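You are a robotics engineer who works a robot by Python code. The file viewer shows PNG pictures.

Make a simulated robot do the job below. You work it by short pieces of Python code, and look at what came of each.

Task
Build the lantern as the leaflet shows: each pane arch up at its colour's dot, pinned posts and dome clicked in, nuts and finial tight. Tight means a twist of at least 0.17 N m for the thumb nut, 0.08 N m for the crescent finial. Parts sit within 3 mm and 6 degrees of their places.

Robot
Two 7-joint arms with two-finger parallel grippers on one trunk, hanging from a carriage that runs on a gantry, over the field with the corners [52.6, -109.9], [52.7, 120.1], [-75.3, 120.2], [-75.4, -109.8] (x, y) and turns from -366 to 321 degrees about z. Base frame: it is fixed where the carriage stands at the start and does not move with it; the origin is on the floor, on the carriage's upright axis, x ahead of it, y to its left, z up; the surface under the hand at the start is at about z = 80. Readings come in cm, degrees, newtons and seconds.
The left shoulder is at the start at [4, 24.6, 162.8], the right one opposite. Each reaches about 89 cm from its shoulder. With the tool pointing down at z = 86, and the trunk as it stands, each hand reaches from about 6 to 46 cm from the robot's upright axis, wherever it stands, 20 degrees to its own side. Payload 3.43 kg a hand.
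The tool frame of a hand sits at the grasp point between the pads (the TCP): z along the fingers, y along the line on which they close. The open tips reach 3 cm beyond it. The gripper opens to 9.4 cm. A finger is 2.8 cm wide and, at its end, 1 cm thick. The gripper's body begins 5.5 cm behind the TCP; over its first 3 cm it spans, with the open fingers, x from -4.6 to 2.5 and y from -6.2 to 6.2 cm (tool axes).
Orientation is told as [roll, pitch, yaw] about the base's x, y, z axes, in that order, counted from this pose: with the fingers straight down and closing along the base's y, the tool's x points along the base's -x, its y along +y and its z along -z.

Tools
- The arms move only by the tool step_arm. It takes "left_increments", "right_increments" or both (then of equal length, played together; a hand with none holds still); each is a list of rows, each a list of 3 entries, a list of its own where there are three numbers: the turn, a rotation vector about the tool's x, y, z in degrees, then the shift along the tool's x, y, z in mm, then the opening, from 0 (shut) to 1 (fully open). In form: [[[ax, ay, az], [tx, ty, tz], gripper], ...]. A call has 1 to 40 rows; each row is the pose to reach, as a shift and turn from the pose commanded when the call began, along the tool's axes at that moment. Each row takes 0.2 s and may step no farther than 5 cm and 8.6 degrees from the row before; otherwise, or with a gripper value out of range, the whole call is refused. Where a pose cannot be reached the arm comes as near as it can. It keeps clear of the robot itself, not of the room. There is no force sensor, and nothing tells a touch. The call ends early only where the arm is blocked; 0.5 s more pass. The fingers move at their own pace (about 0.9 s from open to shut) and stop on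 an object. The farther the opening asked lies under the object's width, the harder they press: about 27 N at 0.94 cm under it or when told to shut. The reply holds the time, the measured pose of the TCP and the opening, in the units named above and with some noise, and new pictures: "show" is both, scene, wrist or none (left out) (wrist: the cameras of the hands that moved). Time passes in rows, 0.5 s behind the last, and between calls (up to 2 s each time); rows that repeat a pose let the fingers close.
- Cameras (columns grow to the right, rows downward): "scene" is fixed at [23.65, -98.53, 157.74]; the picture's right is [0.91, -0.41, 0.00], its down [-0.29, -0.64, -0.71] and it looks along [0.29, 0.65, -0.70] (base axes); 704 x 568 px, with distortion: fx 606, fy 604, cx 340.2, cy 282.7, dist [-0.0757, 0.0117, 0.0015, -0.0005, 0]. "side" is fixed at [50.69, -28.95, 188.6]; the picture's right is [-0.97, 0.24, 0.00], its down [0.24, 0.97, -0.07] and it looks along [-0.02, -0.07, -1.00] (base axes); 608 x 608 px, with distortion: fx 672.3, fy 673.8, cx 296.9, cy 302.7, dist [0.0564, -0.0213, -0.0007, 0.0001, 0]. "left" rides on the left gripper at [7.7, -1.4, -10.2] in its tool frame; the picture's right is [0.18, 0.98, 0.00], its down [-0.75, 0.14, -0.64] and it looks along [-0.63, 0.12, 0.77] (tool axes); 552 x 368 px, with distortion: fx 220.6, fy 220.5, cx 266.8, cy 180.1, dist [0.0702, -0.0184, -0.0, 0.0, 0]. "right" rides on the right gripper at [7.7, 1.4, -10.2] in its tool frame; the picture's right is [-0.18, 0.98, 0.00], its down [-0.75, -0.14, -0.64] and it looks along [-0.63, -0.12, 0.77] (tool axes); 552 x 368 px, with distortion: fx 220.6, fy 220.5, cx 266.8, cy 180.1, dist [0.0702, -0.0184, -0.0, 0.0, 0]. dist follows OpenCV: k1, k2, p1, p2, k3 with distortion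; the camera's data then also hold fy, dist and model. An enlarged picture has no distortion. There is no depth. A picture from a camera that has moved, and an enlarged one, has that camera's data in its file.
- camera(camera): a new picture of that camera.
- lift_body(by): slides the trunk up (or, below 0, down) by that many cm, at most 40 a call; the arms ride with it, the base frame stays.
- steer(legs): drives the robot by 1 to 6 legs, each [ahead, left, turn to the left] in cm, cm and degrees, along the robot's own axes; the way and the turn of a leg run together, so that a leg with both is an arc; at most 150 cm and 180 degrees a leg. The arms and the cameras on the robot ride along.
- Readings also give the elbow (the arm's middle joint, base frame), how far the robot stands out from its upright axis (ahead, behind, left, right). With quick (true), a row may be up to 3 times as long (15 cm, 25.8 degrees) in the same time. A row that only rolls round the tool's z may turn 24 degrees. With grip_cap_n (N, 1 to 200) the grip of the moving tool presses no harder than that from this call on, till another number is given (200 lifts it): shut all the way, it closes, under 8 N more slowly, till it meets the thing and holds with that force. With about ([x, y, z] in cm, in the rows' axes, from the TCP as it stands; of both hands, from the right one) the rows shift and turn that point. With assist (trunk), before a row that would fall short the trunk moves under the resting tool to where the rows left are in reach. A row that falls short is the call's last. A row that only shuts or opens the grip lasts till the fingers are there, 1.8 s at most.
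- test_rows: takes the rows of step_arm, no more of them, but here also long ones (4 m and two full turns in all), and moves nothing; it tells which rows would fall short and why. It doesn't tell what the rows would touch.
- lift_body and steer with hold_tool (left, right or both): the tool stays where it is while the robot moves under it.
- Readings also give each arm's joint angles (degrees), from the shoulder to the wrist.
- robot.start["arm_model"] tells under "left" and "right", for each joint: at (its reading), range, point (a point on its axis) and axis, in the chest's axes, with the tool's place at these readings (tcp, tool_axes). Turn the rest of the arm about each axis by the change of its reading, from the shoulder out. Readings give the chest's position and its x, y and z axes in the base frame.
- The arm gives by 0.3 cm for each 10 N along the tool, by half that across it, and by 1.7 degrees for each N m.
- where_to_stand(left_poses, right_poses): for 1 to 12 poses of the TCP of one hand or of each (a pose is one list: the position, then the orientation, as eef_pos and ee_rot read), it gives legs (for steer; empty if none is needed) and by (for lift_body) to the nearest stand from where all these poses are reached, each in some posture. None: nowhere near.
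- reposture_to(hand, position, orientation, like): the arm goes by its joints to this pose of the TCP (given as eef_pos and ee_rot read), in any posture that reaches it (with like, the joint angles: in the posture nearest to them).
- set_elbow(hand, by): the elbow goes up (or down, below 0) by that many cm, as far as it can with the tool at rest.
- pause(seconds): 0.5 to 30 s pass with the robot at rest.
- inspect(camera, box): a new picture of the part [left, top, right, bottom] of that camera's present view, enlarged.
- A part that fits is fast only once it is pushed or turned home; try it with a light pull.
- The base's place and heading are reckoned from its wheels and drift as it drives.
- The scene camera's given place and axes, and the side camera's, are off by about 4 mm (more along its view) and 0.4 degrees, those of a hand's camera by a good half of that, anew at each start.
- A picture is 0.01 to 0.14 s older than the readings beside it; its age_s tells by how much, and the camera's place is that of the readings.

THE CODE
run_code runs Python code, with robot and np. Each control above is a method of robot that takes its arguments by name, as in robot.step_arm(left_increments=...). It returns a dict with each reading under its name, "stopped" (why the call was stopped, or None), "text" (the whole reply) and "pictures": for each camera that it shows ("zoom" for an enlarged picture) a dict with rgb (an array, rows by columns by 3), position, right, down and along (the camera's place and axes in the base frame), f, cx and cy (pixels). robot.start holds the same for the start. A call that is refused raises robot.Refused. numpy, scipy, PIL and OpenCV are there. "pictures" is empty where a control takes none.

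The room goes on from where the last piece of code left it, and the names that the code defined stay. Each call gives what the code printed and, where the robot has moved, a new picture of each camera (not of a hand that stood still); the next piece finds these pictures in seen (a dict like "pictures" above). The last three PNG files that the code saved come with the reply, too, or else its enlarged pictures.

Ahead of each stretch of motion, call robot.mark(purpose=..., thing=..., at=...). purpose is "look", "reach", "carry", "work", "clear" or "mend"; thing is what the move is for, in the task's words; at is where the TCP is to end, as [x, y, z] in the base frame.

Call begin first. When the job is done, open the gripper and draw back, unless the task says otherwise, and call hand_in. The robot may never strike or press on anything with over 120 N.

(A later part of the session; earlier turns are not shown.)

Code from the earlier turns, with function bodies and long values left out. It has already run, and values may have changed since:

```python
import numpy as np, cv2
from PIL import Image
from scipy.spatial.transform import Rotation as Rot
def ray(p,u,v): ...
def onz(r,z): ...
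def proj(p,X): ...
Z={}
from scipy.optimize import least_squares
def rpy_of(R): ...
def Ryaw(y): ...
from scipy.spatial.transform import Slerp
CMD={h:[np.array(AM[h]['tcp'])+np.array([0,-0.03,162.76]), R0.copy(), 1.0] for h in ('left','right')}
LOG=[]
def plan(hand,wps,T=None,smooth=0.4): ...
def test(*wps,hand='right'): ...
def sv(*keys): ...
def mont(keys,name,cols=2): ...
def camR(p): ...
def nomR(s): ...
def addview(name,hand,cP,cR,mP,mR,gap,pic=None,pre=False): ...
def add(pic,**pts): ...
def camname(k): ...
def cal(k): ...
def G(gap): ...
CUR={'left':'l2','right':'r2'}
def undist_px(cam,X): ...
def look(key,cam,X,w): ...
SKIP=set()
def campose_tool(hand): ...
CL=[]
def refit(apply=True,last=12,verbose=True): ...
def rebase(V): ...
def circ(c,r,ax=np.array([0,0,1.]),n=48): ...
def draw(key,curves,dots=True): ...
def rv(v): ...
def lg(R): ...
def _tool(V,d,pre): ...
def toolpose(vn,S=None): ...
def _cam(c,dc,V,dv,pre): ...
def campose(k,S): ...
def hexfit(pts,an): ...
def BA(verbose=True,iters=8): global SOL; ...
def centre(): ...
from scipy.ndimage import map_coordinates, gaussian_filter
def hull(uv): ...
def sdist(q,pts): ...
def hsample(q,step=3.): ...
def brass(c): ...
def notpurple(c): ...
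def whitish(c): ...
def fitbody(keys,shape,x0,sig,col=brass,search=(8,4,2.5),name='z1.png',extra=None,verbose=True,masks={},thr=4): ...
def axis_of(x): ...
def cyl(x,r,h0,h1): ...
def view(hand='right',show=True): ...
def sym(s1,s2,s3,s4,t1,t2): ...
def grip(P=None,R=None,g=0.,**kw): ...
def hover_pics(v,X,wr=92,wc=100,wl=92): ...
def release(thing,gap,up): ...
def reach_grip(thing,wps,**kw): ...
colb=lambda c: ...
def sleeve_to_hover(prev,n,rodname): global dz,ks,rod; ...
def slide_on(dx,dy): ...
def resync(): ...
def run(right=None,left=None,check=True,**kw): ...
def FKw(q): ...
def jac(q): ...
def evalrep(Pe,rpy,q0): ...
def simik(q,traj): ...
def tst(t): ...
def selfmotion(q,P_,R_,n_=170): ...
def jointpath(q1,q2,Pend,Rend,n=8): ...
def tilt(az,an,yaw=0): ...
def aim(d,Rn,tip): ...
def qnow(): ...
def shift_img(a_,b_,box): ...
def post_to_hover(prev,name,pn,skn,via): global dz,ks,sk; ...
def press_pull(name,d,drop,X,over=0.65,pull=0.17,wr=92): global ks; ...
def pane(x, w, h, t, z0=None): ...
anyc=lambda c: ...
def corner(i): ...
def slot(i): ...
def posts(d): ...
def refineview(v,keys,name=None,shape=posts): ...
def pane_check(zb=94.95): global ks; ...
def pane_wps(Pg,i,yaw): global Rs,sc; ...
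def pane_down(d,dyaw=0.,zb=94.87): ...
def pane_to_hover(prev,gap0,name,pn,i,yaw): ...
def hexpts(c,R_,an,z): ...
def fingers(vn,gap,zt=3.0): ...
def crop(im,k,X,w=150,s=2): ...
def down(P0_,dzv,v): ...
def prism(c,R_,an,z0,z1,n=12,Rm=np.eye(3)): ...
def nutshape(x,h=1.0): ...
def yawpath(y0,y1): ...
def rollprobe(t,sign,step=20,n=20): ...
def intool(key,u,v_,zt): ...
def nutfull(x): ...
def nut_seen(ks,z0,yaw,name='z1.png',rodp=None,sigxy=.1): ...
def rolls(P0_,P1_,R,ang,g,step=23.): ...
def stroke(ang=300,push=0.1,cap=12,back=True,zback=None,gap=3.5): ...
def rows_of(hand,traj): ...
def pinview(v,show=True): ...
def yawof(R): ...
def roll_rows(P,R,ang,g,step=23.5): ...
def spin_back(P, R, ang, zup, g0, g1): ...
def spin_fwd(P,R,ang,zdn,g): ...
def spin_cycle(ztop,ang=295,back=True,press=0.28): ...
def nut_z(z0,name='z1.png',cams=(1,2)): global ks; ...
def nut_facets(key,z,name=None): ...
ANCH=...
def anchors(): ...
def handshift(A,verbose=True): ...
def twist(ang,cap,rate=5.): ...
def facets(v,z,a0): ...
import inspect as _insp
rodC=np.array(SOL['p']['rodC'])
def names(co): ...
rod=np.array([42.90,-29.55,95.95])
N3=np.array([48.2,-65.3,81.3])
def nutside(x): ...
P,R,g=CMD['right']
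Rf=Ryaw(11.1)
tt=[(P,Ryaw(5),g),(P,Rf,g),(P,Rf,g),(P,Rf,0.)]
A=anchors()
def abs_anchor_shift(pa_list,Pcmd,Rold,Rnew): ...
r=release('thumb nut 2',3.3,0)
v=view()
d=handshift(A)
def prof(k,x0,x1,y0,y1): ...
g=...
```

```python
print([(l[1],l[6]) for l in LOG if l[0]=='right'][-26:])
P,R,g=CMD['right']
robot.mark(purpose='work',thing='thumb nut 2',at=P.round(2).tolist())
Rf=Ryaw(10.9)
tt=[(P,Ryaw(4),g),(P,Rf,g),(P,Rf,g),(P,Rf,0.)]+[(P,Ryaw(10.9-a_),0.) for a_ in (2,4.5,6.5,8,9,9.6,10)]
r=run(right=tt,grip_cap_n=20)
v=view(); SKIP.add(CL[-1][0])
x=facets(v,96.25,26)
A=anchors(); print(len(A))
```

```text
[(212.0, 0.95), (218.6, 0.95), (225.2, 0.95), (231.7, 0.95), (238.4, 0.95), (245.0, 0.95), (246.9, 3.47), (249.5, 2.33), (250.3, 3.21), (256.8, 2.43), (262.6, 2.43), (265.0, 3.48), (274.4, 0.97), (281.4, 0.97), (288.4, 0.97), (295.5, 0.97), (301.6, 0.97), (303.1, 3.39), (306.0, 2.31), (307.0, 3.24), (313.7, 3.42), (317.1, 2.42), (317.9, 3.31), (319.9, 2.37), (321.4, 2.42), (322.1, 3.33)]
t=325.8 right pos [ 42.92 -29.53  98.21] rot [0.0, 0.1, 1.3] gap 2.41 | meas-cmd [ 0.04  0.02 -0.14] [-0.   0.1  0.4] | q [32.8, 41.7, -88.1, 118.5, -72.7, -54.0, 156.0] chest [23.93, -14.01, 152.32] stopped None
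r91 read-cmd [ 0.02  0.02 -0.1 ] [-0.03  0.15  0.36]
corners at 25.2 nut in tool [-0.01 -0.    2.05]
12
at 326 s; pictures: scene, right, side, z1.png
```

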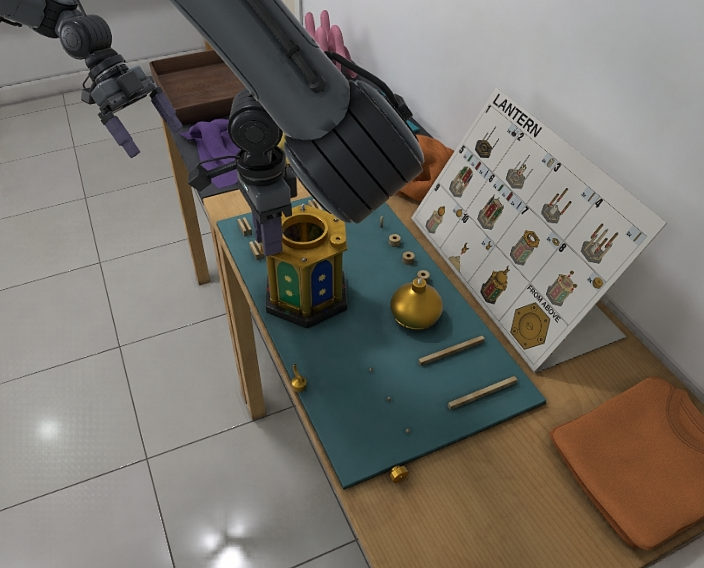

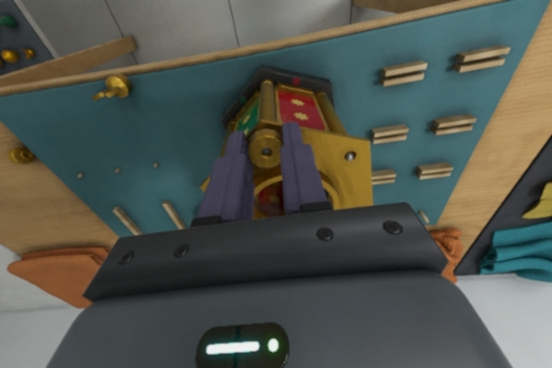

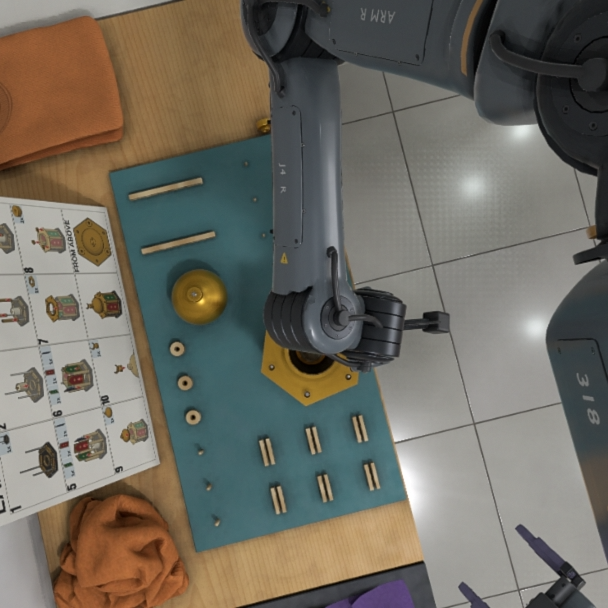

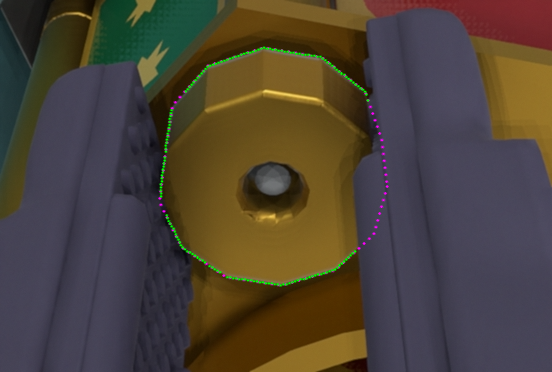

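```python
P,R,g=CMD['right']
tt=[(P,R,0.),(P,R,0.)]+[(P,Ryaw(0.9-a_),0.) for a_ in (1,2,3,3.6,4)]
r=run(right=tt,grip_cap_n=200)
v=view(); SKIP.add(CL[-1][0])
x=facets(v,96.25,26)
ANCH_bak=list(ANCH)
A=anchors(); print(len(A))
```

```text
t=327.4 right pos [ 42.91 -29.52  98.22] rot [0.0, 0.1, -2.6] gap 2.38 | meas-cmd [ 0.03  0.03 -0.13] [0.  0.1 0.5] | q [33.0, 41.7, -88.4, 118.6, -72.7, -53.9, 160.2] chest [23.93, -14.01, 152.28] stopped None
r92 read-cmd [-0.01  0.03 -0.07] [-0.05  0.11  0.47]
corners at 24.9 nut in tool [-0.03 -0.01  2.07]
10
at 327 s; pictures: scene, right, side, z1.png
```

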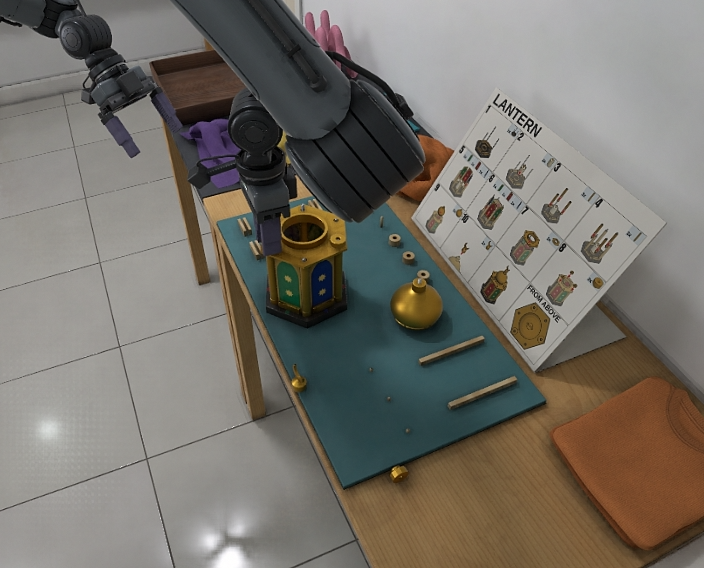

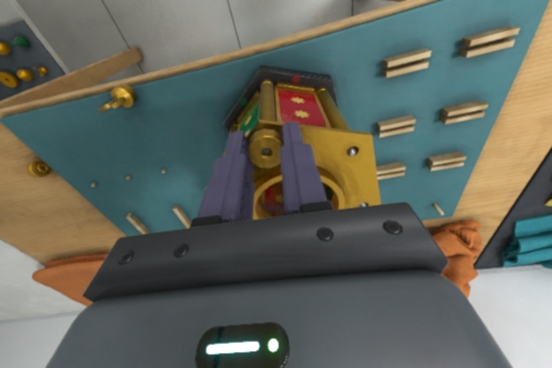

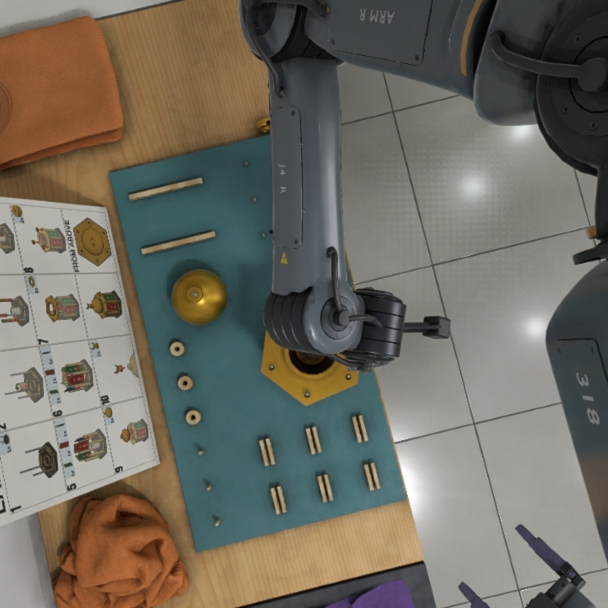

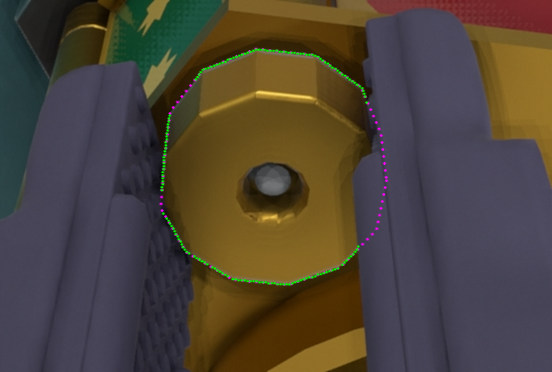

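```python
r=release('thumb nut 2',3.3,0)
v=view()
d=handshift(A); print('torque est',d[5]/1.7)
d=handshift([a_ for a_ in A if a_[0][2]<90]); print('torque est (far anchors)',d[5]/1.7)
x=facets(v,96.25,26)
look(v+'_n3','right',N3,92); look(v+'_fi','right',[40.1,-45.5,83],92)
```

```text
t=328.3 right pos [ 42.92 -29.52  98.22] rot [-0.1, 0.1, -3.2] gap 3.3 | meas-cmd [ 0.04  0.03 -0.13] [-0.09  0.11 -0.1 ] | q [32.9, 41.7, -88.3, 118.6, -72.7, -53.9, 160.8] chest [23.93, -14.01, 152.28] stopped None
r93 read-cmd [ 0.03  0.08 -0.09] [-0.05  0.11 -0.18]
10 anchors; shift [-0.001 -0.005  0.009] turn [ 0.027 -0.022 -0.709] sd yaw 0.01 rms 6.15
torque est -0.4171706098640327
9 anchors; shift [-0.032 -0.016  0.002] turn [ 0.047 -0.113 -0.687] sd yaw 0.038 rms 6.17
torque est (far anchors) -0.40395505072973326
corners at 25.0 nut in tool [-0.02 -0.    2.06]
at 328 s; pictures: scene, right, side, z1.png
```

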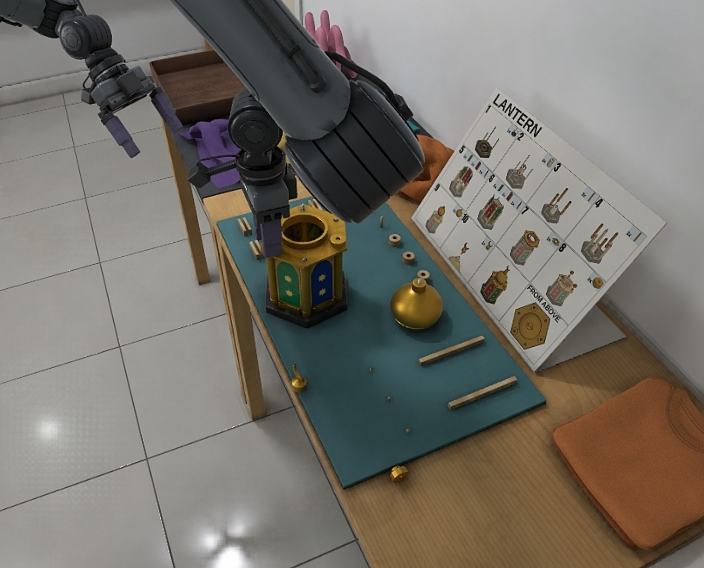

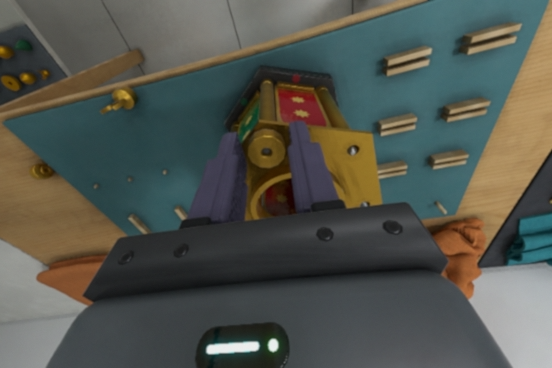

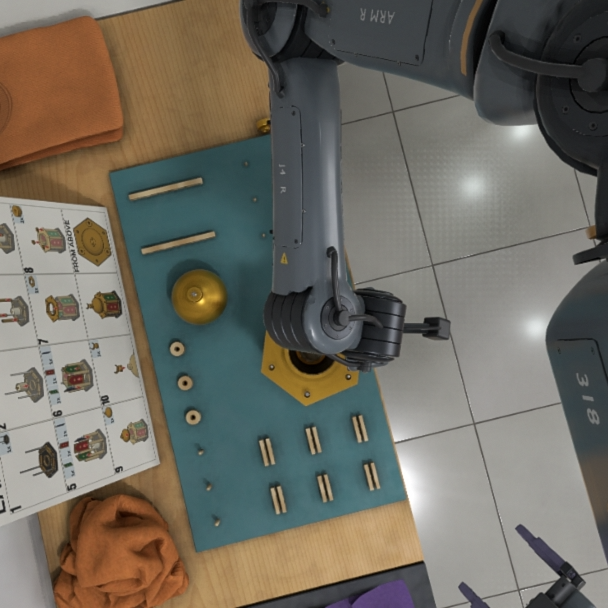

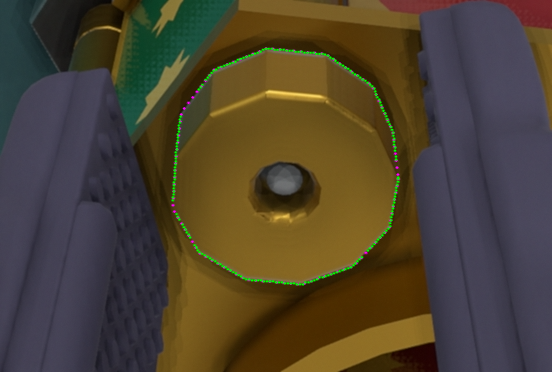

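```python
def colg(c):
    c=c+1e-3; return ((c[...,2]/c[...,0]<0.36)&(c[...,0]>25)).astype(float)>0.5
kk=['c71_n3','s71_n3','r93_n3']
for k in kk:
    im=Z[k]['rgb'].astype(float); print(k,im.shape)
ims=[]
for k in kk:
    im=Z[k]['rgb'].copy(); m=colg(gaussian_filter(im.astype(float),(1,1,0))); im[~m]=im[~m]//3; ims.append(im)
H=max(i.shape[0] for i in ims); Image.fromarray(np.hstack([np.pad(i,((0,H-i.shape[0]),(0,0),(0,0))) for i in ims])).save('z1.png')
x3=fitbody(kk,nutside,[48.2,-65.3,81.3,90,0,15],[.3,.3,.2,5,3,5],col=colg,search=(14,8,5,3),name='z2.png')
```

```text
c71_n3 (570, 704, 3)
s71_n3 (608, 608, 3)
r93_n3 (372, 552, 3)
fit [ 48.214 -65.35   81.328  88.943  10.063  28.061] delta [ 0.014 -0.05   0.028 -1.057 10.063 13.061] inl {'c71_n3': 28, 's71_n3': 19, 'r93_n3': 18}
at 328 s; pictures: z1.png, z2.png
```

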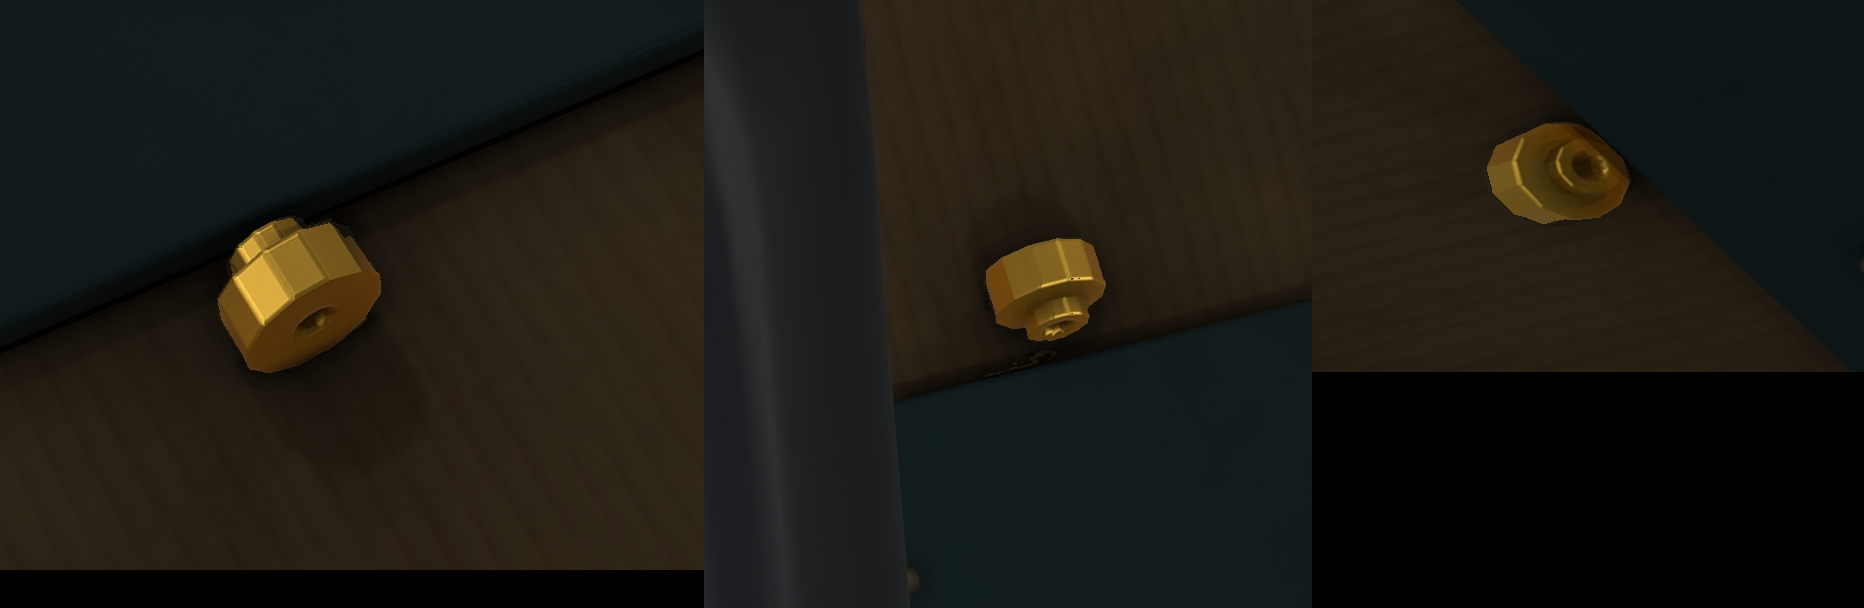

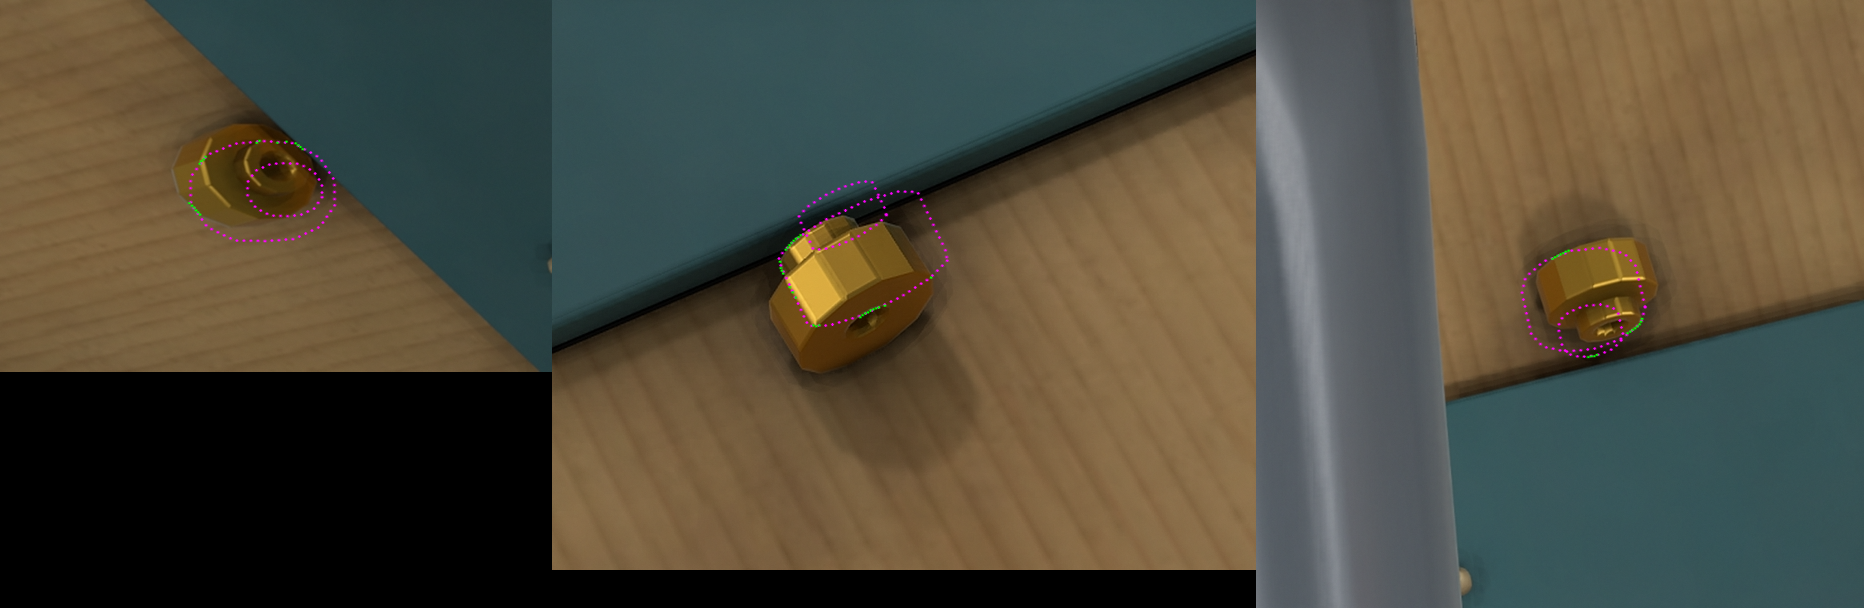

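```python
def maskc(k,col=colg,seed=None):
    im=gaussian_filter(Z[k]['rgb'].astype(float),(0.8,0.8,0)); m=col(im).astype(np.uint8)
    m=cv2.morphologyEx(m,cv2.MORPH_OPEN,np.ones((3,3),np.uint8))
    cs,_=cv2.findContours(m,cv2.RETR_EXTERNAL,cv2.CHAIN_APPROX_NONE)
    if seed is not None: c=max(cs,key=lambda c:cv2.pointPolygonTest(c,tuple(map(float,seed)),True))
    else: c=max(cs,key=cv2.contourArea)
    return c[::2,0].astype(float)
def fitmask(keys,shape,x0,sig,cont=None,name='z1.png',offs=0.0,verbose=True):
    cont=cont or {k:maskc(k) for k in keys}; cams={k:cal(k) for k in keys}; x0=np.array(x0,float); sig=np.array(sig,float); n=len(x0)
    def f(y):
        sh=shape(y[:n]); out=[]
        for i,k in enumerate(keys):
            o=y[n+2*i:n+2*i+2] if offs else 0
            out.append(np.min([sdist(hull(proj(cams[k],pt)),cont[k]+o) for pt in sh],axis=0)+0.5)
        return np.concatenate(out+[(y[:n]-x0)/sig]+([y[n:]/offs] if offs else []))
    y=np.r_[x0,np.zeros(2*len(keys) if offs else 0)]; sc_=np.r_[sig,np.ones(len(y)-n)]
    for fs in (30,5,1.2): y=least_squares(f,y,loss='soft_l1' if fs>2 else 'cauchy',f_scale=fs,x_scale=sc_).x
    outs=[]
    for i,k in enumerate(keys):
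        im=Z[k]['rgb'].copy(); o=y[n+2*i:n+2*i+2] if offs else 0
        for pt in shape(y[:n]):
            for p in hsample(hull(proj(cams[k],pt)),6)[0]-o: cv2.circle(im,tuple(int(round(a_*16)) for a_ in p),12,(255,0,255),-1,cv2.LINE_AA,4)
        outs.append(im)
    H=max(o.shape[0] for o in outs)
    if name: Image.fromarray(np.hstack([np.pad(o,((0,H-o.shape[0]),(0,0),(0,0))) for o in outs])).save(name)
    if verbose: print('fit',y[:n].round(2),'offs',y[n:].round(1),'med',np.median(np.abs(f(y))).round(2))
    return y[:n]
x3=fitmask(kk,nutside,[48.2,-65.3,81.3,90,0,15],[1,1,1,10,5,5],offs=1.0)
x3b=fitmask(kk,nutside,[48.2,-65.3,81.3,90,0,15],[1,1,1,10,5,5],name=None)
```

```text
fit [ 47.98 -65.49  80.53  93.24  -0.55  -5.76] offs [-0.2  0.2 -2.4 19.1 27.2 -8.5] med 0.97
fit [ 47.82 -65.7   81.02  93.19  -0.27  -0.26] offs [] med 1.12
at 328 s; pictures: z1.png
```

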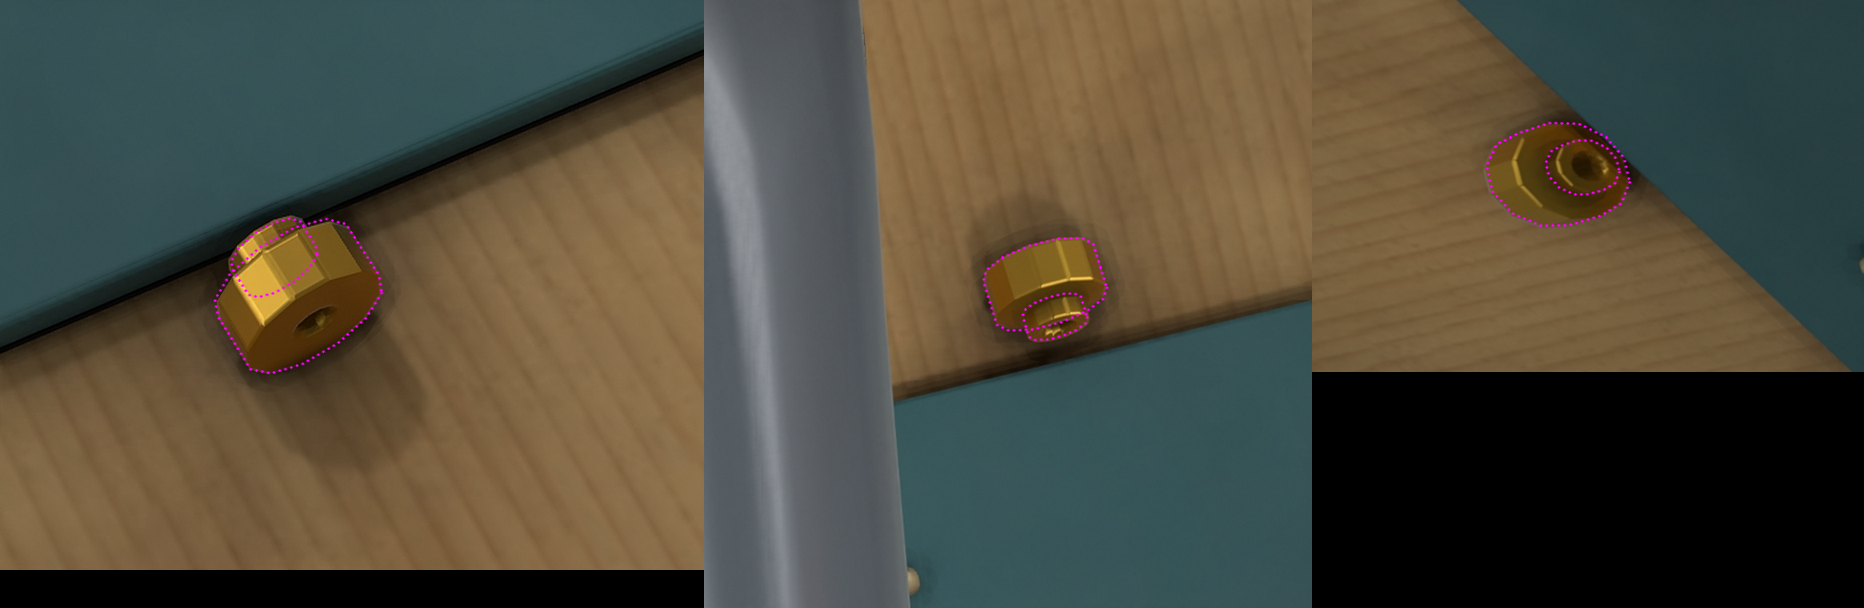

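```python
print([k for k in Z if k.endswith('n3')])
for ks_ in (['c71_n3','s71_n3'],['c71_n3','r93_n3'],['s71_n3','r93_n3'],['c71_n3','s71_n3','r57_n3']):
    try: print(ks_); fitmask(ks_,nutside,[47.82,-65.7,81.02,93,0,15],[1,1,1,10,5,5],name=None)
    except Exception as e: print(e)
x3=fitmask(kk,nutside,[47.82,-65.7,81.02,93,0,15],[1,1,1,10,5,5])
x3=fitmask(kk,nutside,[47.82,-65.7,81.02,93,0,0],[1,1,1,10,5,5],name='z2.png')
for z_ in (79.8,80.0,80.2):
    print(z_,[onz(cal('c71_n3'),u,w,z_).round(2) for u,w in ((0,351),(703,52))],[onz(cal('s71_n3'),u,w,z_+0.85).round(2) for u,w in ((190,402),(607,300))])
```

```text
['s_n3', 'c_n3', 'r57_n3', 'c71_n3', 's71_n3', 'r72_n3', 'c83_n3', 's83_n3', 'r87_n3', 'r93_n3']
['c71_n3', 's71_n3']
fit [ 47.83 -65.7   81.04  93.53  -0.44  14.9 ] offs [] med 0.95
['c71_n3', 'r93_n3']
fit [ 47.82 -65.69  81.02  93.74  -0.76  29.75] offs [] med 1.09
['s71_n3', 'r93_n3']
fit [ 47.82 -65.73  80.99  91.14  -1.04  17.42] offs [] med 0.87
['c71_n3', 's71_n3', 'r57_n3']
fit [ 47.79 -65.72  81.11  97.    -1.66  25.45] offs [] med 1.94
fit [ 47.82 -65.7   81.02  93.19  -0.27  29.68] offs [] med 1.12
fit [ 47.82 -65.7   81.02  93.19  -0.27  -0.29] offs [] med 1.11
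Traceback (most recent call last):
  File "code134", line 8, in <module>
    print(z_,[onz(cal('c71_n3'),u,w,z_).round(2) for u,w in ((0,351),(703,52))],[onz(cal('s71_n3'),u,w,z_+0.85).round(2) for u,w in ((190,402),(607,300))])
              ~~~^^^^^^^^^^^^^^^^^^^^^^
TypeError: onz() takes 2 positional arguments but 4 were given
at 328 s; pictures: z1.png, z2.png
```

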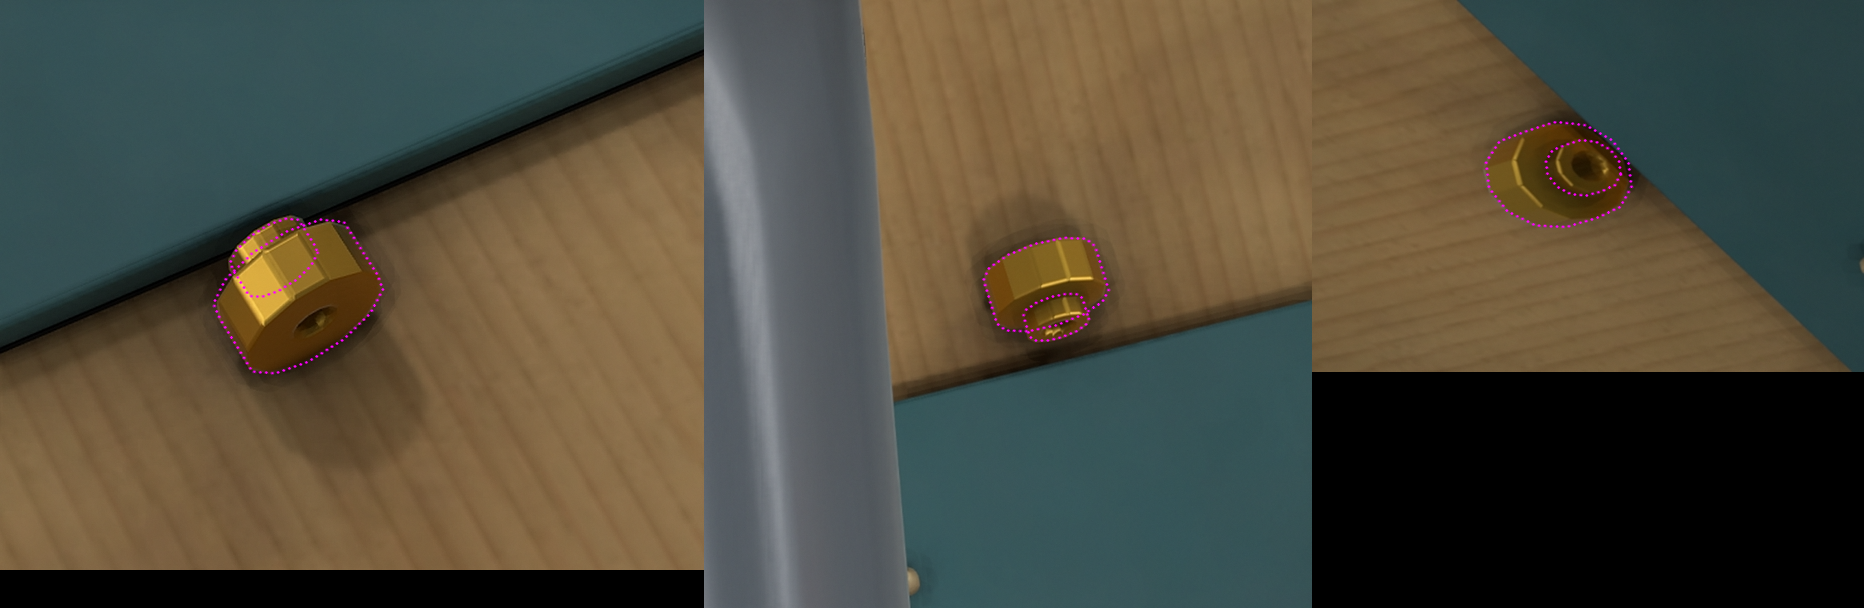

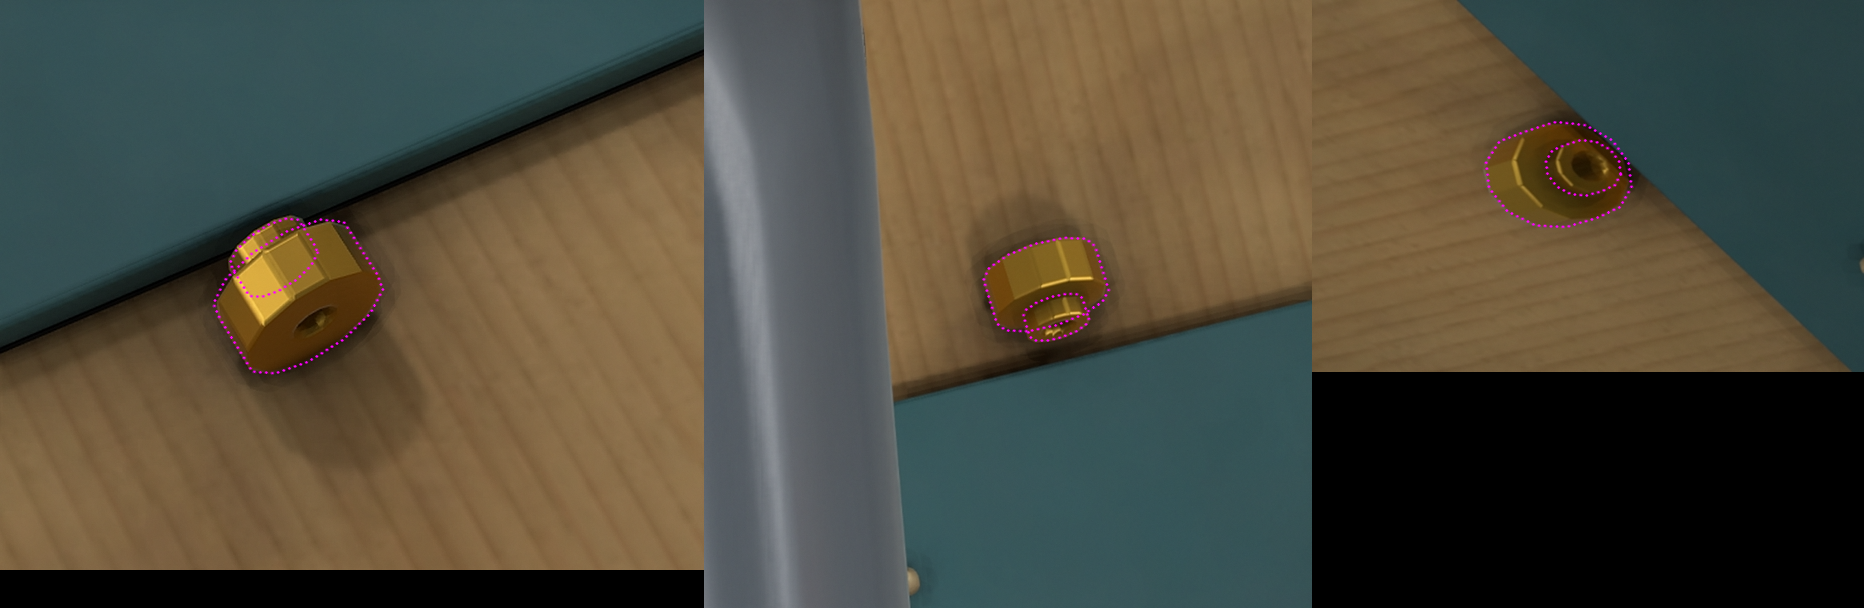

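```python
def oz(k,u,w,z_):
    o,d=ray(cal(k),u,w); return o+d*(z_-o[2])/d[2]
print([oz('c71_n3',u,w,79.83).round(2) for u,w in ((0,353),(703,54))],[oz('s71_n3',u,w,80.85).round(2) for u,w in ((190,402),(607,300))])
N3c=np.array([47.82,-65.70,81.03]); az3=93.0
b3=np.array([np.cos(np.radians(az3)),np.sin(np.radians(az3)),0]); e3=np.cross(b3,[0,0,1])
def pick3(al,flip=False):
    R=rv(e3*al)@Ryaw(az3+180+(180 if flip else 0)); return R
for al in (40,45,50):
    R=pick3(al); print(al,'z',R[:,2].round(2),'x',R[:,0].round(2),'rpy',rpy_of(R).round(1))
print(robot.start['arm_model']['right']['point'],robot.start['arm_model']['right']['tcp'])
print(qnow(), FKw(qnow())[2].round(1))
```

```text
[array([ 43.44, -64.14,  79.83]), array([ 56.35, -64.09,  79.83])] [array([ 51.58, -64.04,  80.85]), array([ 42.37, -64.07,  80.85])]
40 z [-0.03  0.64 -0.77] x [-0.04  0.76  0.64] rpy [  0.  40. -87.]
45 z [-0.04  0.71 -0.71] x [-0.04  0.71  0.71] rpy [  0.  45. -87.]
50 z [-0.04  0.76 -0.64] x [-0.03  0.64  0.77] rpy [ -0.  50. -87.]
[[4.0, -17.32, 0.0], [4.0, -24.62, 0.0], [4.05, -25.17, -10.15], [7.17, -27.26, -33.77], [34.57, -34.43, -30.76], [41.29, -38.02, -29.04], [41.3, -38.02, -34.54]] [41.3, -38.02, -48.04]
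[ 32.9  41.7 -88.3 118.6 -72.7 -53.9 160.8] [[ 28.  -31.3 152.2]
 [ 28.  -38.6 152.2]
 [ 32.2 -45.3 145.9]
 [ 43.1 -58.7 129.3]
 [ 48.8 -31.8 121.8]
 [ 42.9 -29.4 117.2]
 [ 42.9 -29.4 111.7]]
at 328 s; pictures: none, as the robot has not moved
```

```python
RG=np.array(robot.start['arm_model']['right']['range'])
def poses3(al,flip,azw,zc=2.4,clr=1.0):
    Rp=pick3(al,flip); s,c=np.sin(np.radians(al)),np.cos(np.radians(al))
    xl=min(0.5,(clr-(3-zc)*c)/max(s,1e-3)-1.4)   # offset toward the side that is up at the pick
    nt=np.array([-xl if flip else xl,0,zc])
    Pp=N3c-Rp@nt
    Rq=rv([0,0,azw-az3])@rv(-90*e3)@Rp
    Pq=np.r_[rodC[:2],97.4]-Rq@nt
    low=(1.4-xl)*c+(3-zc)*s
    return Pp,Rp,Pq,Rq,nt,low
def path3(al,flip,azw):
    Pp,Rp,Pq,Rq,nt,low=poses3(al,flip,azw)
    Pc,Rc,_=CMD['right']
    w=[dict(P=Pc+[0,0,3],v=10)]
    if not flip: w+=[dict(P=[45,-45,102],R=Ryaw(130))]
    w+=[dict(P=Pp-Rp[:,2]*7+[0,0,2],R=Rp),dict(P=Pp,v=8)]
    ta=plan('right',w)
    sv_=list(CMD['right']); CMD['right']=list(ta[-1])
    tb=plan('right',[dict(P=Pp+[0,0,6],v=10),dict(P=[48,-45,106],R=Slerp([0,1],Rot.from_matrix([Rp,Rq]))(0.5).as_matrix()),dict(P=Pq+[0,0,5],R=Rq),dict(P=Pq,v=6)])
    CMD['right']=sv_
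    return ta,tb,low
for flip in (1,0):
  for al in (0,15,30,40):
    for azw in (75,90,105):
        ta,tb,low=path3(al,flip,azw); qq=simik(qnow(),ta+tb)
        mg=np.minimum(qq-RG[:,0],RG[:,1]-qq)
        e=[np.linalg.norm(FKw(qq[i])[0]-(ta+tb)[i][0]) for i in (len(ta)-1,-1)]
        print(flip,al,azw,'low',round(low,2),'pick',qq[len(ta)-1].round(0),'place',qq[-1].round(0),'minmargin',mg[4:].min(0).round(0),np.round(e,1))
```

```text
1 0 75 low 0.9 pick [ 31.  63. -99.  71. -23.  -5.   4.] place [  27.  -25. -436.   11. -358. -132. -381.] minmargin [  46.  -70. -382. -115. -281.  -21. -271.] [0.  1.3]
1 0 90 low 0.9 pick [ 31.  63. -99.  71. -23.  -5.   4.] place [-1761.  -191.  -120.   355.  2060.   874. -1257.] minmargin [-2433.  -750.  -555.  -211. -1976.  -759. -1380.] [  0.  126.2]
1 0 105 low 0.9 pick [ 31.  63. -99.  71. -23.  -5.   4.] place [ 215.  237. -421. -308. -323.  123.  195.] minmargin [ -45.  -91. -433. -365. -239.   -8. -132.] [ 0.  11.7]
1 15 75 low 1.29 pick [ 29.  61. -98.  59. -22.  19.  -0.] place [   18.  -396. -1018.  1097.  1733.   136.    88.] minmargin [ -469.  -396.  -880.  -953. -1842.  -365.  -326.] [0.  2.3]
1 15 90 low 1.29 pick [ 29.  61. -98.  59. -22.  19.  -0.] place [  28.  -59. -256.   49.  -31.   85.  131.] minmargin [  92.  -38. -109.   -1.  -48.   30.   41.] [0. 0.]
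1 15 105 low 1.29 pick [ 29.  61. -98.  59. -22.  19.  -0.] place [   6.  -37. -315.   20.  -87.  119.   68.] minmargin [  71.  -28. -168.    8.  -55.   -4.   47.] [0. 0.]
1 30 75 low 1.89 pick [  28.   53. -101.   39.  -21.   46.   -2.] place [  46.  -47. -206.   36.  -82.   66.   94.] minmargin [ 94. -24. -59.  10. -37.  49.  58.] [0. 0.]
1 30 90 low 1.89 pick [  28.   53. -101.   39.  -21.   46.   -2.] place [  36.  -39. -152.   10. -105.   -8.   74.] minmargin [ 94. -16.  -5.   4. -41.  68.  57.] [0. 0.]
1 30 105 low 1.89 pick [  28.   53. -101.   39.  -21.   46.   -2.] place [  38.  -30. -124.   30. -116.  -42.   88.] minmargin [ 94.  -7.  23.  16. -47.  65.  55.] [0. 0.]
1 40 75 low 1.89 pick [  1.  -9. -95. -90.   1. 121.  16.] place [  17.   -9. -235.  -54.   18.  119.  176.] minmargin [  48.   11.  -88. -110.   44.  -12.   -4.] [28.8  0. ]
1 40 90 low 1.89 pick [  1.  -9. -95. -90.   1. 121.  16.] place [  18.   -6. -246.  -59.   19.  118.  171.] minmargin [  45.   10.  -99. -112.   42.   -9.    1.] [28.8  0. ]
1 40 105 low 1.89 pick [  1.  -9. -95. -90.   1. 121.  16.] place [  20.   -2. -258.  -64.   17.  115.  164.] minmargin [  42.    9. -111. -113.   38.   -6.    8.] [28.8  0. ]
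0 0 75 low 0.9 pick [  38.   62. -112.   71.  -19.   -4. -171.] place [ -695.  -742. -2955. -2863.  -360.   945. -1998.] minmargin [-1101.  -764. -2907. -2971.  -991.  -849. -2838.] [0.  1.3]
0 0 90 low 0.9 pick [  38.   62. -112.   71.  -19.   -4. -171.] place [  19.  -36. -282.    9.  -21.  119.  -45.] minmargin [  75.  -27. -153.    6.  -49.  -10.   -0.] [0. 0.]
0 0 105 low 0.9 pick [  38.   62. -112.   71.  -19.   -4. -171.] place [ 4129.   733.  -443.   889.  1757. -1355.   685.] minmargin [-3959. -1640.  -826. -1802. -1710. -1240.  -645.] [ 0.  55.8]
0 15 75 low 1.29 pick [  35.   61. -110.   60.  -16.   20. -174.] place [ -332.   313.  2263.    29.  2112.  2264. -1504.] minmargin [ -509.  -528. -2134.    -9. -2028. -2149. -1413.] [0. 0.]
0 15 90 low 1.29 pick [  35.   61. -110.   60.  -16.   20. -174.] place [  32.  -61. -258.   53.   -0.   84.  -22.] minmargin [  74.  -53. -137.  -64.  -81.   31.   -5.] [0. 0.]
0 15 105 low 1.29 pick [  35.   61. -110.   60.  -16.   20. -174.] place [   8.  -46. -283.   28.  -83.   89. -101.] minmargin [  74.  -40. -136.   13.  -49.   26.   -5.] [0. 0.]
0 30 75 low 1.89 pick [  31.   54. -111.   41.  -11.   47. -172.] place [  43.  -47. -211.   31.  -86.   68.  -91.] minmargin [ 97. -24. -64.   9. -31.  47.  -4.] [0. 0.]
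0 30 90 low 1.89 pick [  31.   54. -111.   41.  -11.   47. -172.] place [  37.  -39. -152.   10. -105.   -8. -106.] minmargin [ 97. -16.  -5.   8. -34.  64.  -4.] [0. 0.]
0 30 105 low 1.89 pick [  31.   54. -111.   41.  -11.   47. -172.] place [  41.  -30. -133.   35. -112.  -31.  -92.] minmargin [ 97.  -7.  14.  15. -39.  64.  -4.] [0. 0.]
0 40 75 low 1.89 pick [  122.   259. -2293. -1410.   278. -1776. -2570.] place [ -500.   925. -2061.  -344.   242. -2580. -2245.] minmargin [-1042.  -778. -2146. -1412.  -241. -2499. -2398.] [93.6  0. ]
0 40 90 low 1.89 pick [  122.   259. -2293. -1410.   278. -1776. -2570.] place [ -504.   923. -2066.  -334.   231. -2586. -2238.] minmargin [-1042.  -776. -2146. -1412.  -241. -2499. -2398.] [93.6  0. ]
0 40 105 low 1.89 pick [  122.   259. -2293. -1410.   278. -1776. -2570.] place [ -501.   920. -1953.  -401.   262. -2721. -2257.] minmargin [-1042.  -773. -2146. -1412.  -241. -2623. -2398.] [93.6  0. ]
at 328 s; pictures: none, as the robot has not moved
```

```python
Pv,Rv=toolpose(CUR['right'])
look('l93_g','left',Pv+[0,0,10],230); look('c93_g','scene',Pv+[0,0,10],260)
def tl(pts): return Pv+np.array(pts)@Rv.T
cur=[tl([[x_,0,z_] for z_ in np.arange(-26,3.1,0.5)]) for x_ in (-6,-4.6,0,2.5)]+[tl([[x_,0,z_] for x_ in np.arange(-8,8.1,0.5)]) for z_ in (3,-5.5,-8.5,-13.5,-19)]
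o1=draw('l93_g',cur); o2=draw('c93_g',cur)
print(type(o1))
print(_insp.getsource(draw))
```

```text
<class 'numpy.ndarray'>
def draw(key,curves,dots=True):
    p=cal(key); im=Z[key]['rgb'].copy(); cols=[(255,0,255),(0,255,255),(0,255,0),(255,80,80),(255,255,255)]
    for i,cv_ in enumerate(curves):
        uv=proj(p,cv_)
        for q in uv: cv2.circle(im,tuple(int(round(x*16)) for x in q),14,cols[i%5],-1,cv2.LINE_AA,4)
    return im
at 328 s; pictures: 1247_zoom.png, 1249_zoom.png
```

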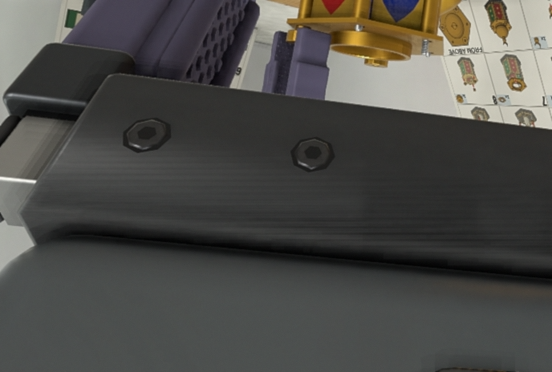

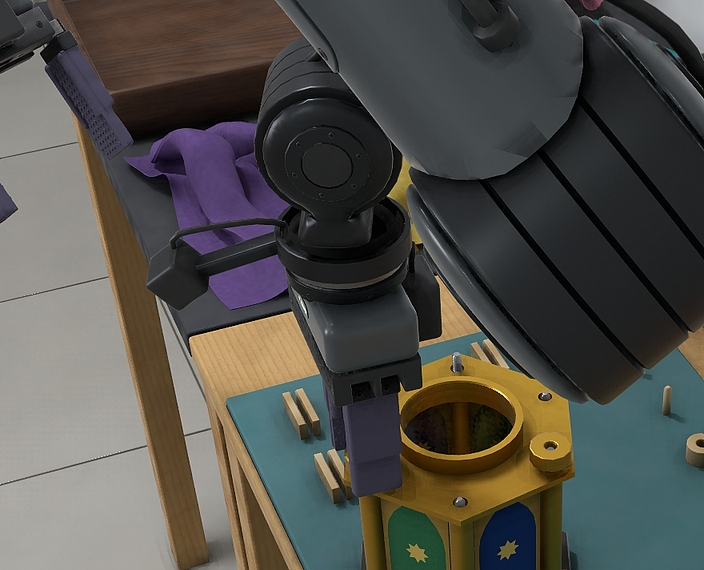

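```python
look('c93_g','scene',Pv+[2,0,8],130)
def boxe(x0,x1,y0,y1,z0,z1):
    e=[]
    for y_ in (y0,y1):
        for x_ in (x0,x1): e+=[[x_,y_,z_] for z_ in np.linspace(z0,z1,12)]
        for z_ in (z0,z1): e+=[[x_,y_,z_] for x_ in np.linspace(x0,x1,12)]
    return tl(e)
Image.fromarray(draw('c93_g',[boxe(-4.6,-2.5,-2,2,-11.5,-7),boxe(-1.4,1.4,-2.8,-1.65,1,3)])).save('z1.png')
def path3(al,azw,dzt,clr=1.0,zc=2.4):
    Pp,Rp,Pq,Rq,nt,low=poses3(al,0,azw,zc=zc,clr=clr)
    Pc,Rc,_=CMD['right']; up=np.array([0,0,dzt])
    w=[dict(P=Pc+[0,0,3],v=10),dict(P=[44,-40,103],R=Ryaw(90)),dict(P=[46,-54,103],R=rv(e3*al*0.3)@Ryaw(190)),dict(P=Pp+up+[0,-1,2],R=Rp),dict(P=Pp+up,v=8)]
    ta=plan('right',w)
    sv_=list(CMD['right']); CMD['right']=list(ta[-1])
    tb=plan('right',[dict(P=[49,-45,104],R=Slerp([0,1],Rot.from_matrix([Rp,Rq]))(0.5).as_matrix()),dict(P=Pq+[0,0,4],R=Rq),dict(P=Pq,v=6)])
    CMD['right']=sv_
    return ta,tb,low
for al in (55,60):
  for dzt in (12,16,20):
    for azw in (69,93,105):
        ta,tb,low=path3(al,azw,dzt); qq=simik(qnow(),ta+tb)
        mg=np.minimum(qq-RG[:,0],RG[:,1]-qq)
        e=[np.linalg.norm(FKw(qq[i])[0]-(ta+tb)[i][0]) for i in (len(ta)-1,-1)]
        print(al,dzt,azw,'low',round(low,2),'pick',qq[len(ta)-1].round(0),'place',qq[-1].round(0),'minmargin',mg[4:].min(0).round(0),np.round(e,1))
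```

```text
55 12 69 low 1.64 pick [  36.   61. -112.   41.  -17.   79. -178.] place [  58.   -6. -111.   69.  -99.  -16.  -70.] minmargin [102.  17.  34.  14. -18.  36.  -6.] [0. 0.]
55 12 93 low 1.64 pick [  36.   61. -112.   41.  -17.   79. -178.] place [  57.   -9. -115.   76. -102.  -26.  -79.] minmargin [102.  14.  32.  14. -22.  36.  -7.] [0. 0.]
55 12 105 low 1.64 pick [  36.   61. -112.   41.  -17.   79. -178.] place [  56.   -9. -117.   80. -104.  -32.  -83.] minmargin [102.  14.  30.  14. -24.  36.  -7.] [0. 0.]
55 16 69 low 1.64 pick [  44.   68. -112.   52.  -33.   74. -189.] place [  54.   -5. -105.   67. -103.  -22.  -71.] minmargin [103.  18.  34.  14. -24.  41. -18.] [0. 0.]
55 16 93 low 1.64 pick [  44.   68. -112.   52.  -33.   74. -189.] place [  52.   -7. -109.   74. -107.  -33.  -79.] minmargin [103.  16.  34.  14. -28.  41. -18.] [0. 0.]
55 16 105 low 1.64 pick [  44.   68. -112.   52.  -33.   74. -189.] place [  51.   -7. -111.   78. -110.  -39.  -83.] minmargin [103.  16.  34.  14. -30.  41. -18.] [0. 0.]
55 20 69 low 1.64 pick [  47.   73. -107.   57.  -50.   70. -201.] place [  50.   -4.  -99.   65. -108.  -28.  -71.] minmargin [ 99.  19.  39.  14. -29.  44. -30.] [0. 0.]
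55 20 93 low 1.64 pick [  47.   73. -107.   57.  -50.   70. -201.] place [  48.   -6. -103.   72. -112.  -39.  -79.] minmargin [101.  17.  39.  14. -33.  44. -30.] [0. 0.]
55 20 105 low 1.64 pick [  47.   73. -107.   57.  -50.   70. -201.] place [  47.   -6. -106.   76. -115.  -44.  -82.] minmargin [102.  17.  39.  14. -36.  44. -30.] [0. 0.]
60 12 69 low 1.52 pick [  31.   55. -109.   29.   -8.   89. -172.] place [  62.   -3. -115.   78.  -92.  -14.  -67.] minmargin [ 97.  20.  28.  14. -11.  26.  -0.] [0. 0.]
60 12 93 low 1.52 pick [  31.   55. -109.   29.   -8.   89. -172.] place [  62.   -6. -119.   84.  -94.  -22.  -78.] minmargin [ 97.  17.  25.  14. -14.  26.  -1.] [0. 0.]
60 12 105 low 1.52 pick [  31.   55. -109.   29.   -8.   89. -172.] place [  62.   -7. -121.   87.  -95.  -28.  -84.] minmargin [ 97.  16.  23.  14. -15.  26.  -3.] [0. 0.]
60 16 69 low 1.52 pick [  41.   64. -114.   45.  -24.   83. -184.] place [  57.   -1. -107.   76.  -98.  -21.  -69.] minmargin [103.  22.  31.  14. -18.  32. -12.] [0. 0.]
60 16 93 low 1.52 pick [  41.   64. -114.   45.  -24.   83. -184.] place [  56.   -4. -111.   82. -101.  -30.  -80.] minmargin [103.  19.  31.  14. -21.  32. -12.] [0. 0.]
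60 16 105 low 1.52 pick [  41.   64. -114.   45.  -24.   83. -184.] place [  56.   -4. -114.   85. -102.  -35.  -85.] minmargin [103.  19.  31.  14. -22.  32. -12.] [0. 0.]
60 20 69 low 1.52 pick [  49.   69. -116.   52.  -45.   81. -199.] place [  50.    0.  -97.   73. -106.  -30.  -70.] minmargin [ 99.  23.  30.  14. -27.  34. -28.] [0. 0.]
60 20 93 low 1.52 pick [  49.   69. -116.   52.  -45.   81. -199.] place [  49.   -2. -102.   79. -109.  -39.  -80.] minmargin [102.  21.  30.  14. -30.  34. -28.] [0. 0.]
60 20 105 low 1.52 pick [  49.   69. -116.   52.  -45.   81. -199.] place [  49.   -2. -104.   83. -111.  -44.  -85.] minmargin [103.  21.  30.  14. -32.  34. -28.] [0. 0.]
at 328 s; pictures: z1.png
```

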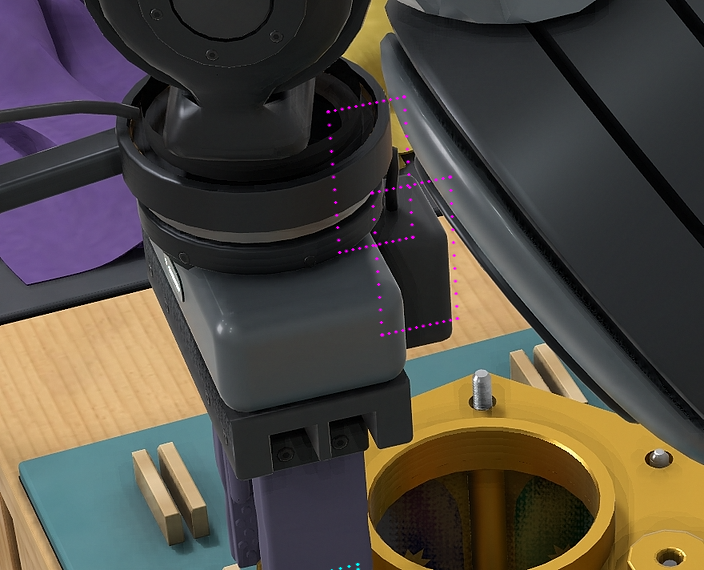

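```python
for al in (55,60):
  for dzt in (10,12,14):
    for azw in (45,69,93):
        ta,tb,low=path3(al,azw,dzt)
        tx=tst(ta+tb); print(al,dzt,azw,len(ta),len(tb),tx[:330].replace('\n',' | '))
```

```text
55 10 45 40 18 every row is in reach
55 10 69 40 17 every row is in reach
55 10 93 40 17 every row is in reach
55 12 45 40 18 every row is in reach
55 12 69 40 17 every row is in reach
55 12 93 40 17 every row is in reach
55 14 45 40 18 every row is in reach
55 14 69 40 17 every row is in reach
55 14 93 40 17 every row is in reach
60 10 45 40 18 right hand would fall short: row 20 (row 20: the arm is stretched; short by 0.5 cm and 0.0 degrees; another posture of the arm reaches the last pose; with assist the robot looks for a place from which the rows are in reach)
60 10 69 40 17 every row is in reach
60 10 93 40 17 every row is in reach
60 12 45 40 18 every row is in reach
60 12 69 40 17 every row is in reach
60 12 93 40 17 every row is in reach
60 14 45 40 18 every row is in reach
60 14 69 40 17 every row is in reach
60 14 93 40 17 every row is in reach
at 328 s; pictures: scene, side
```

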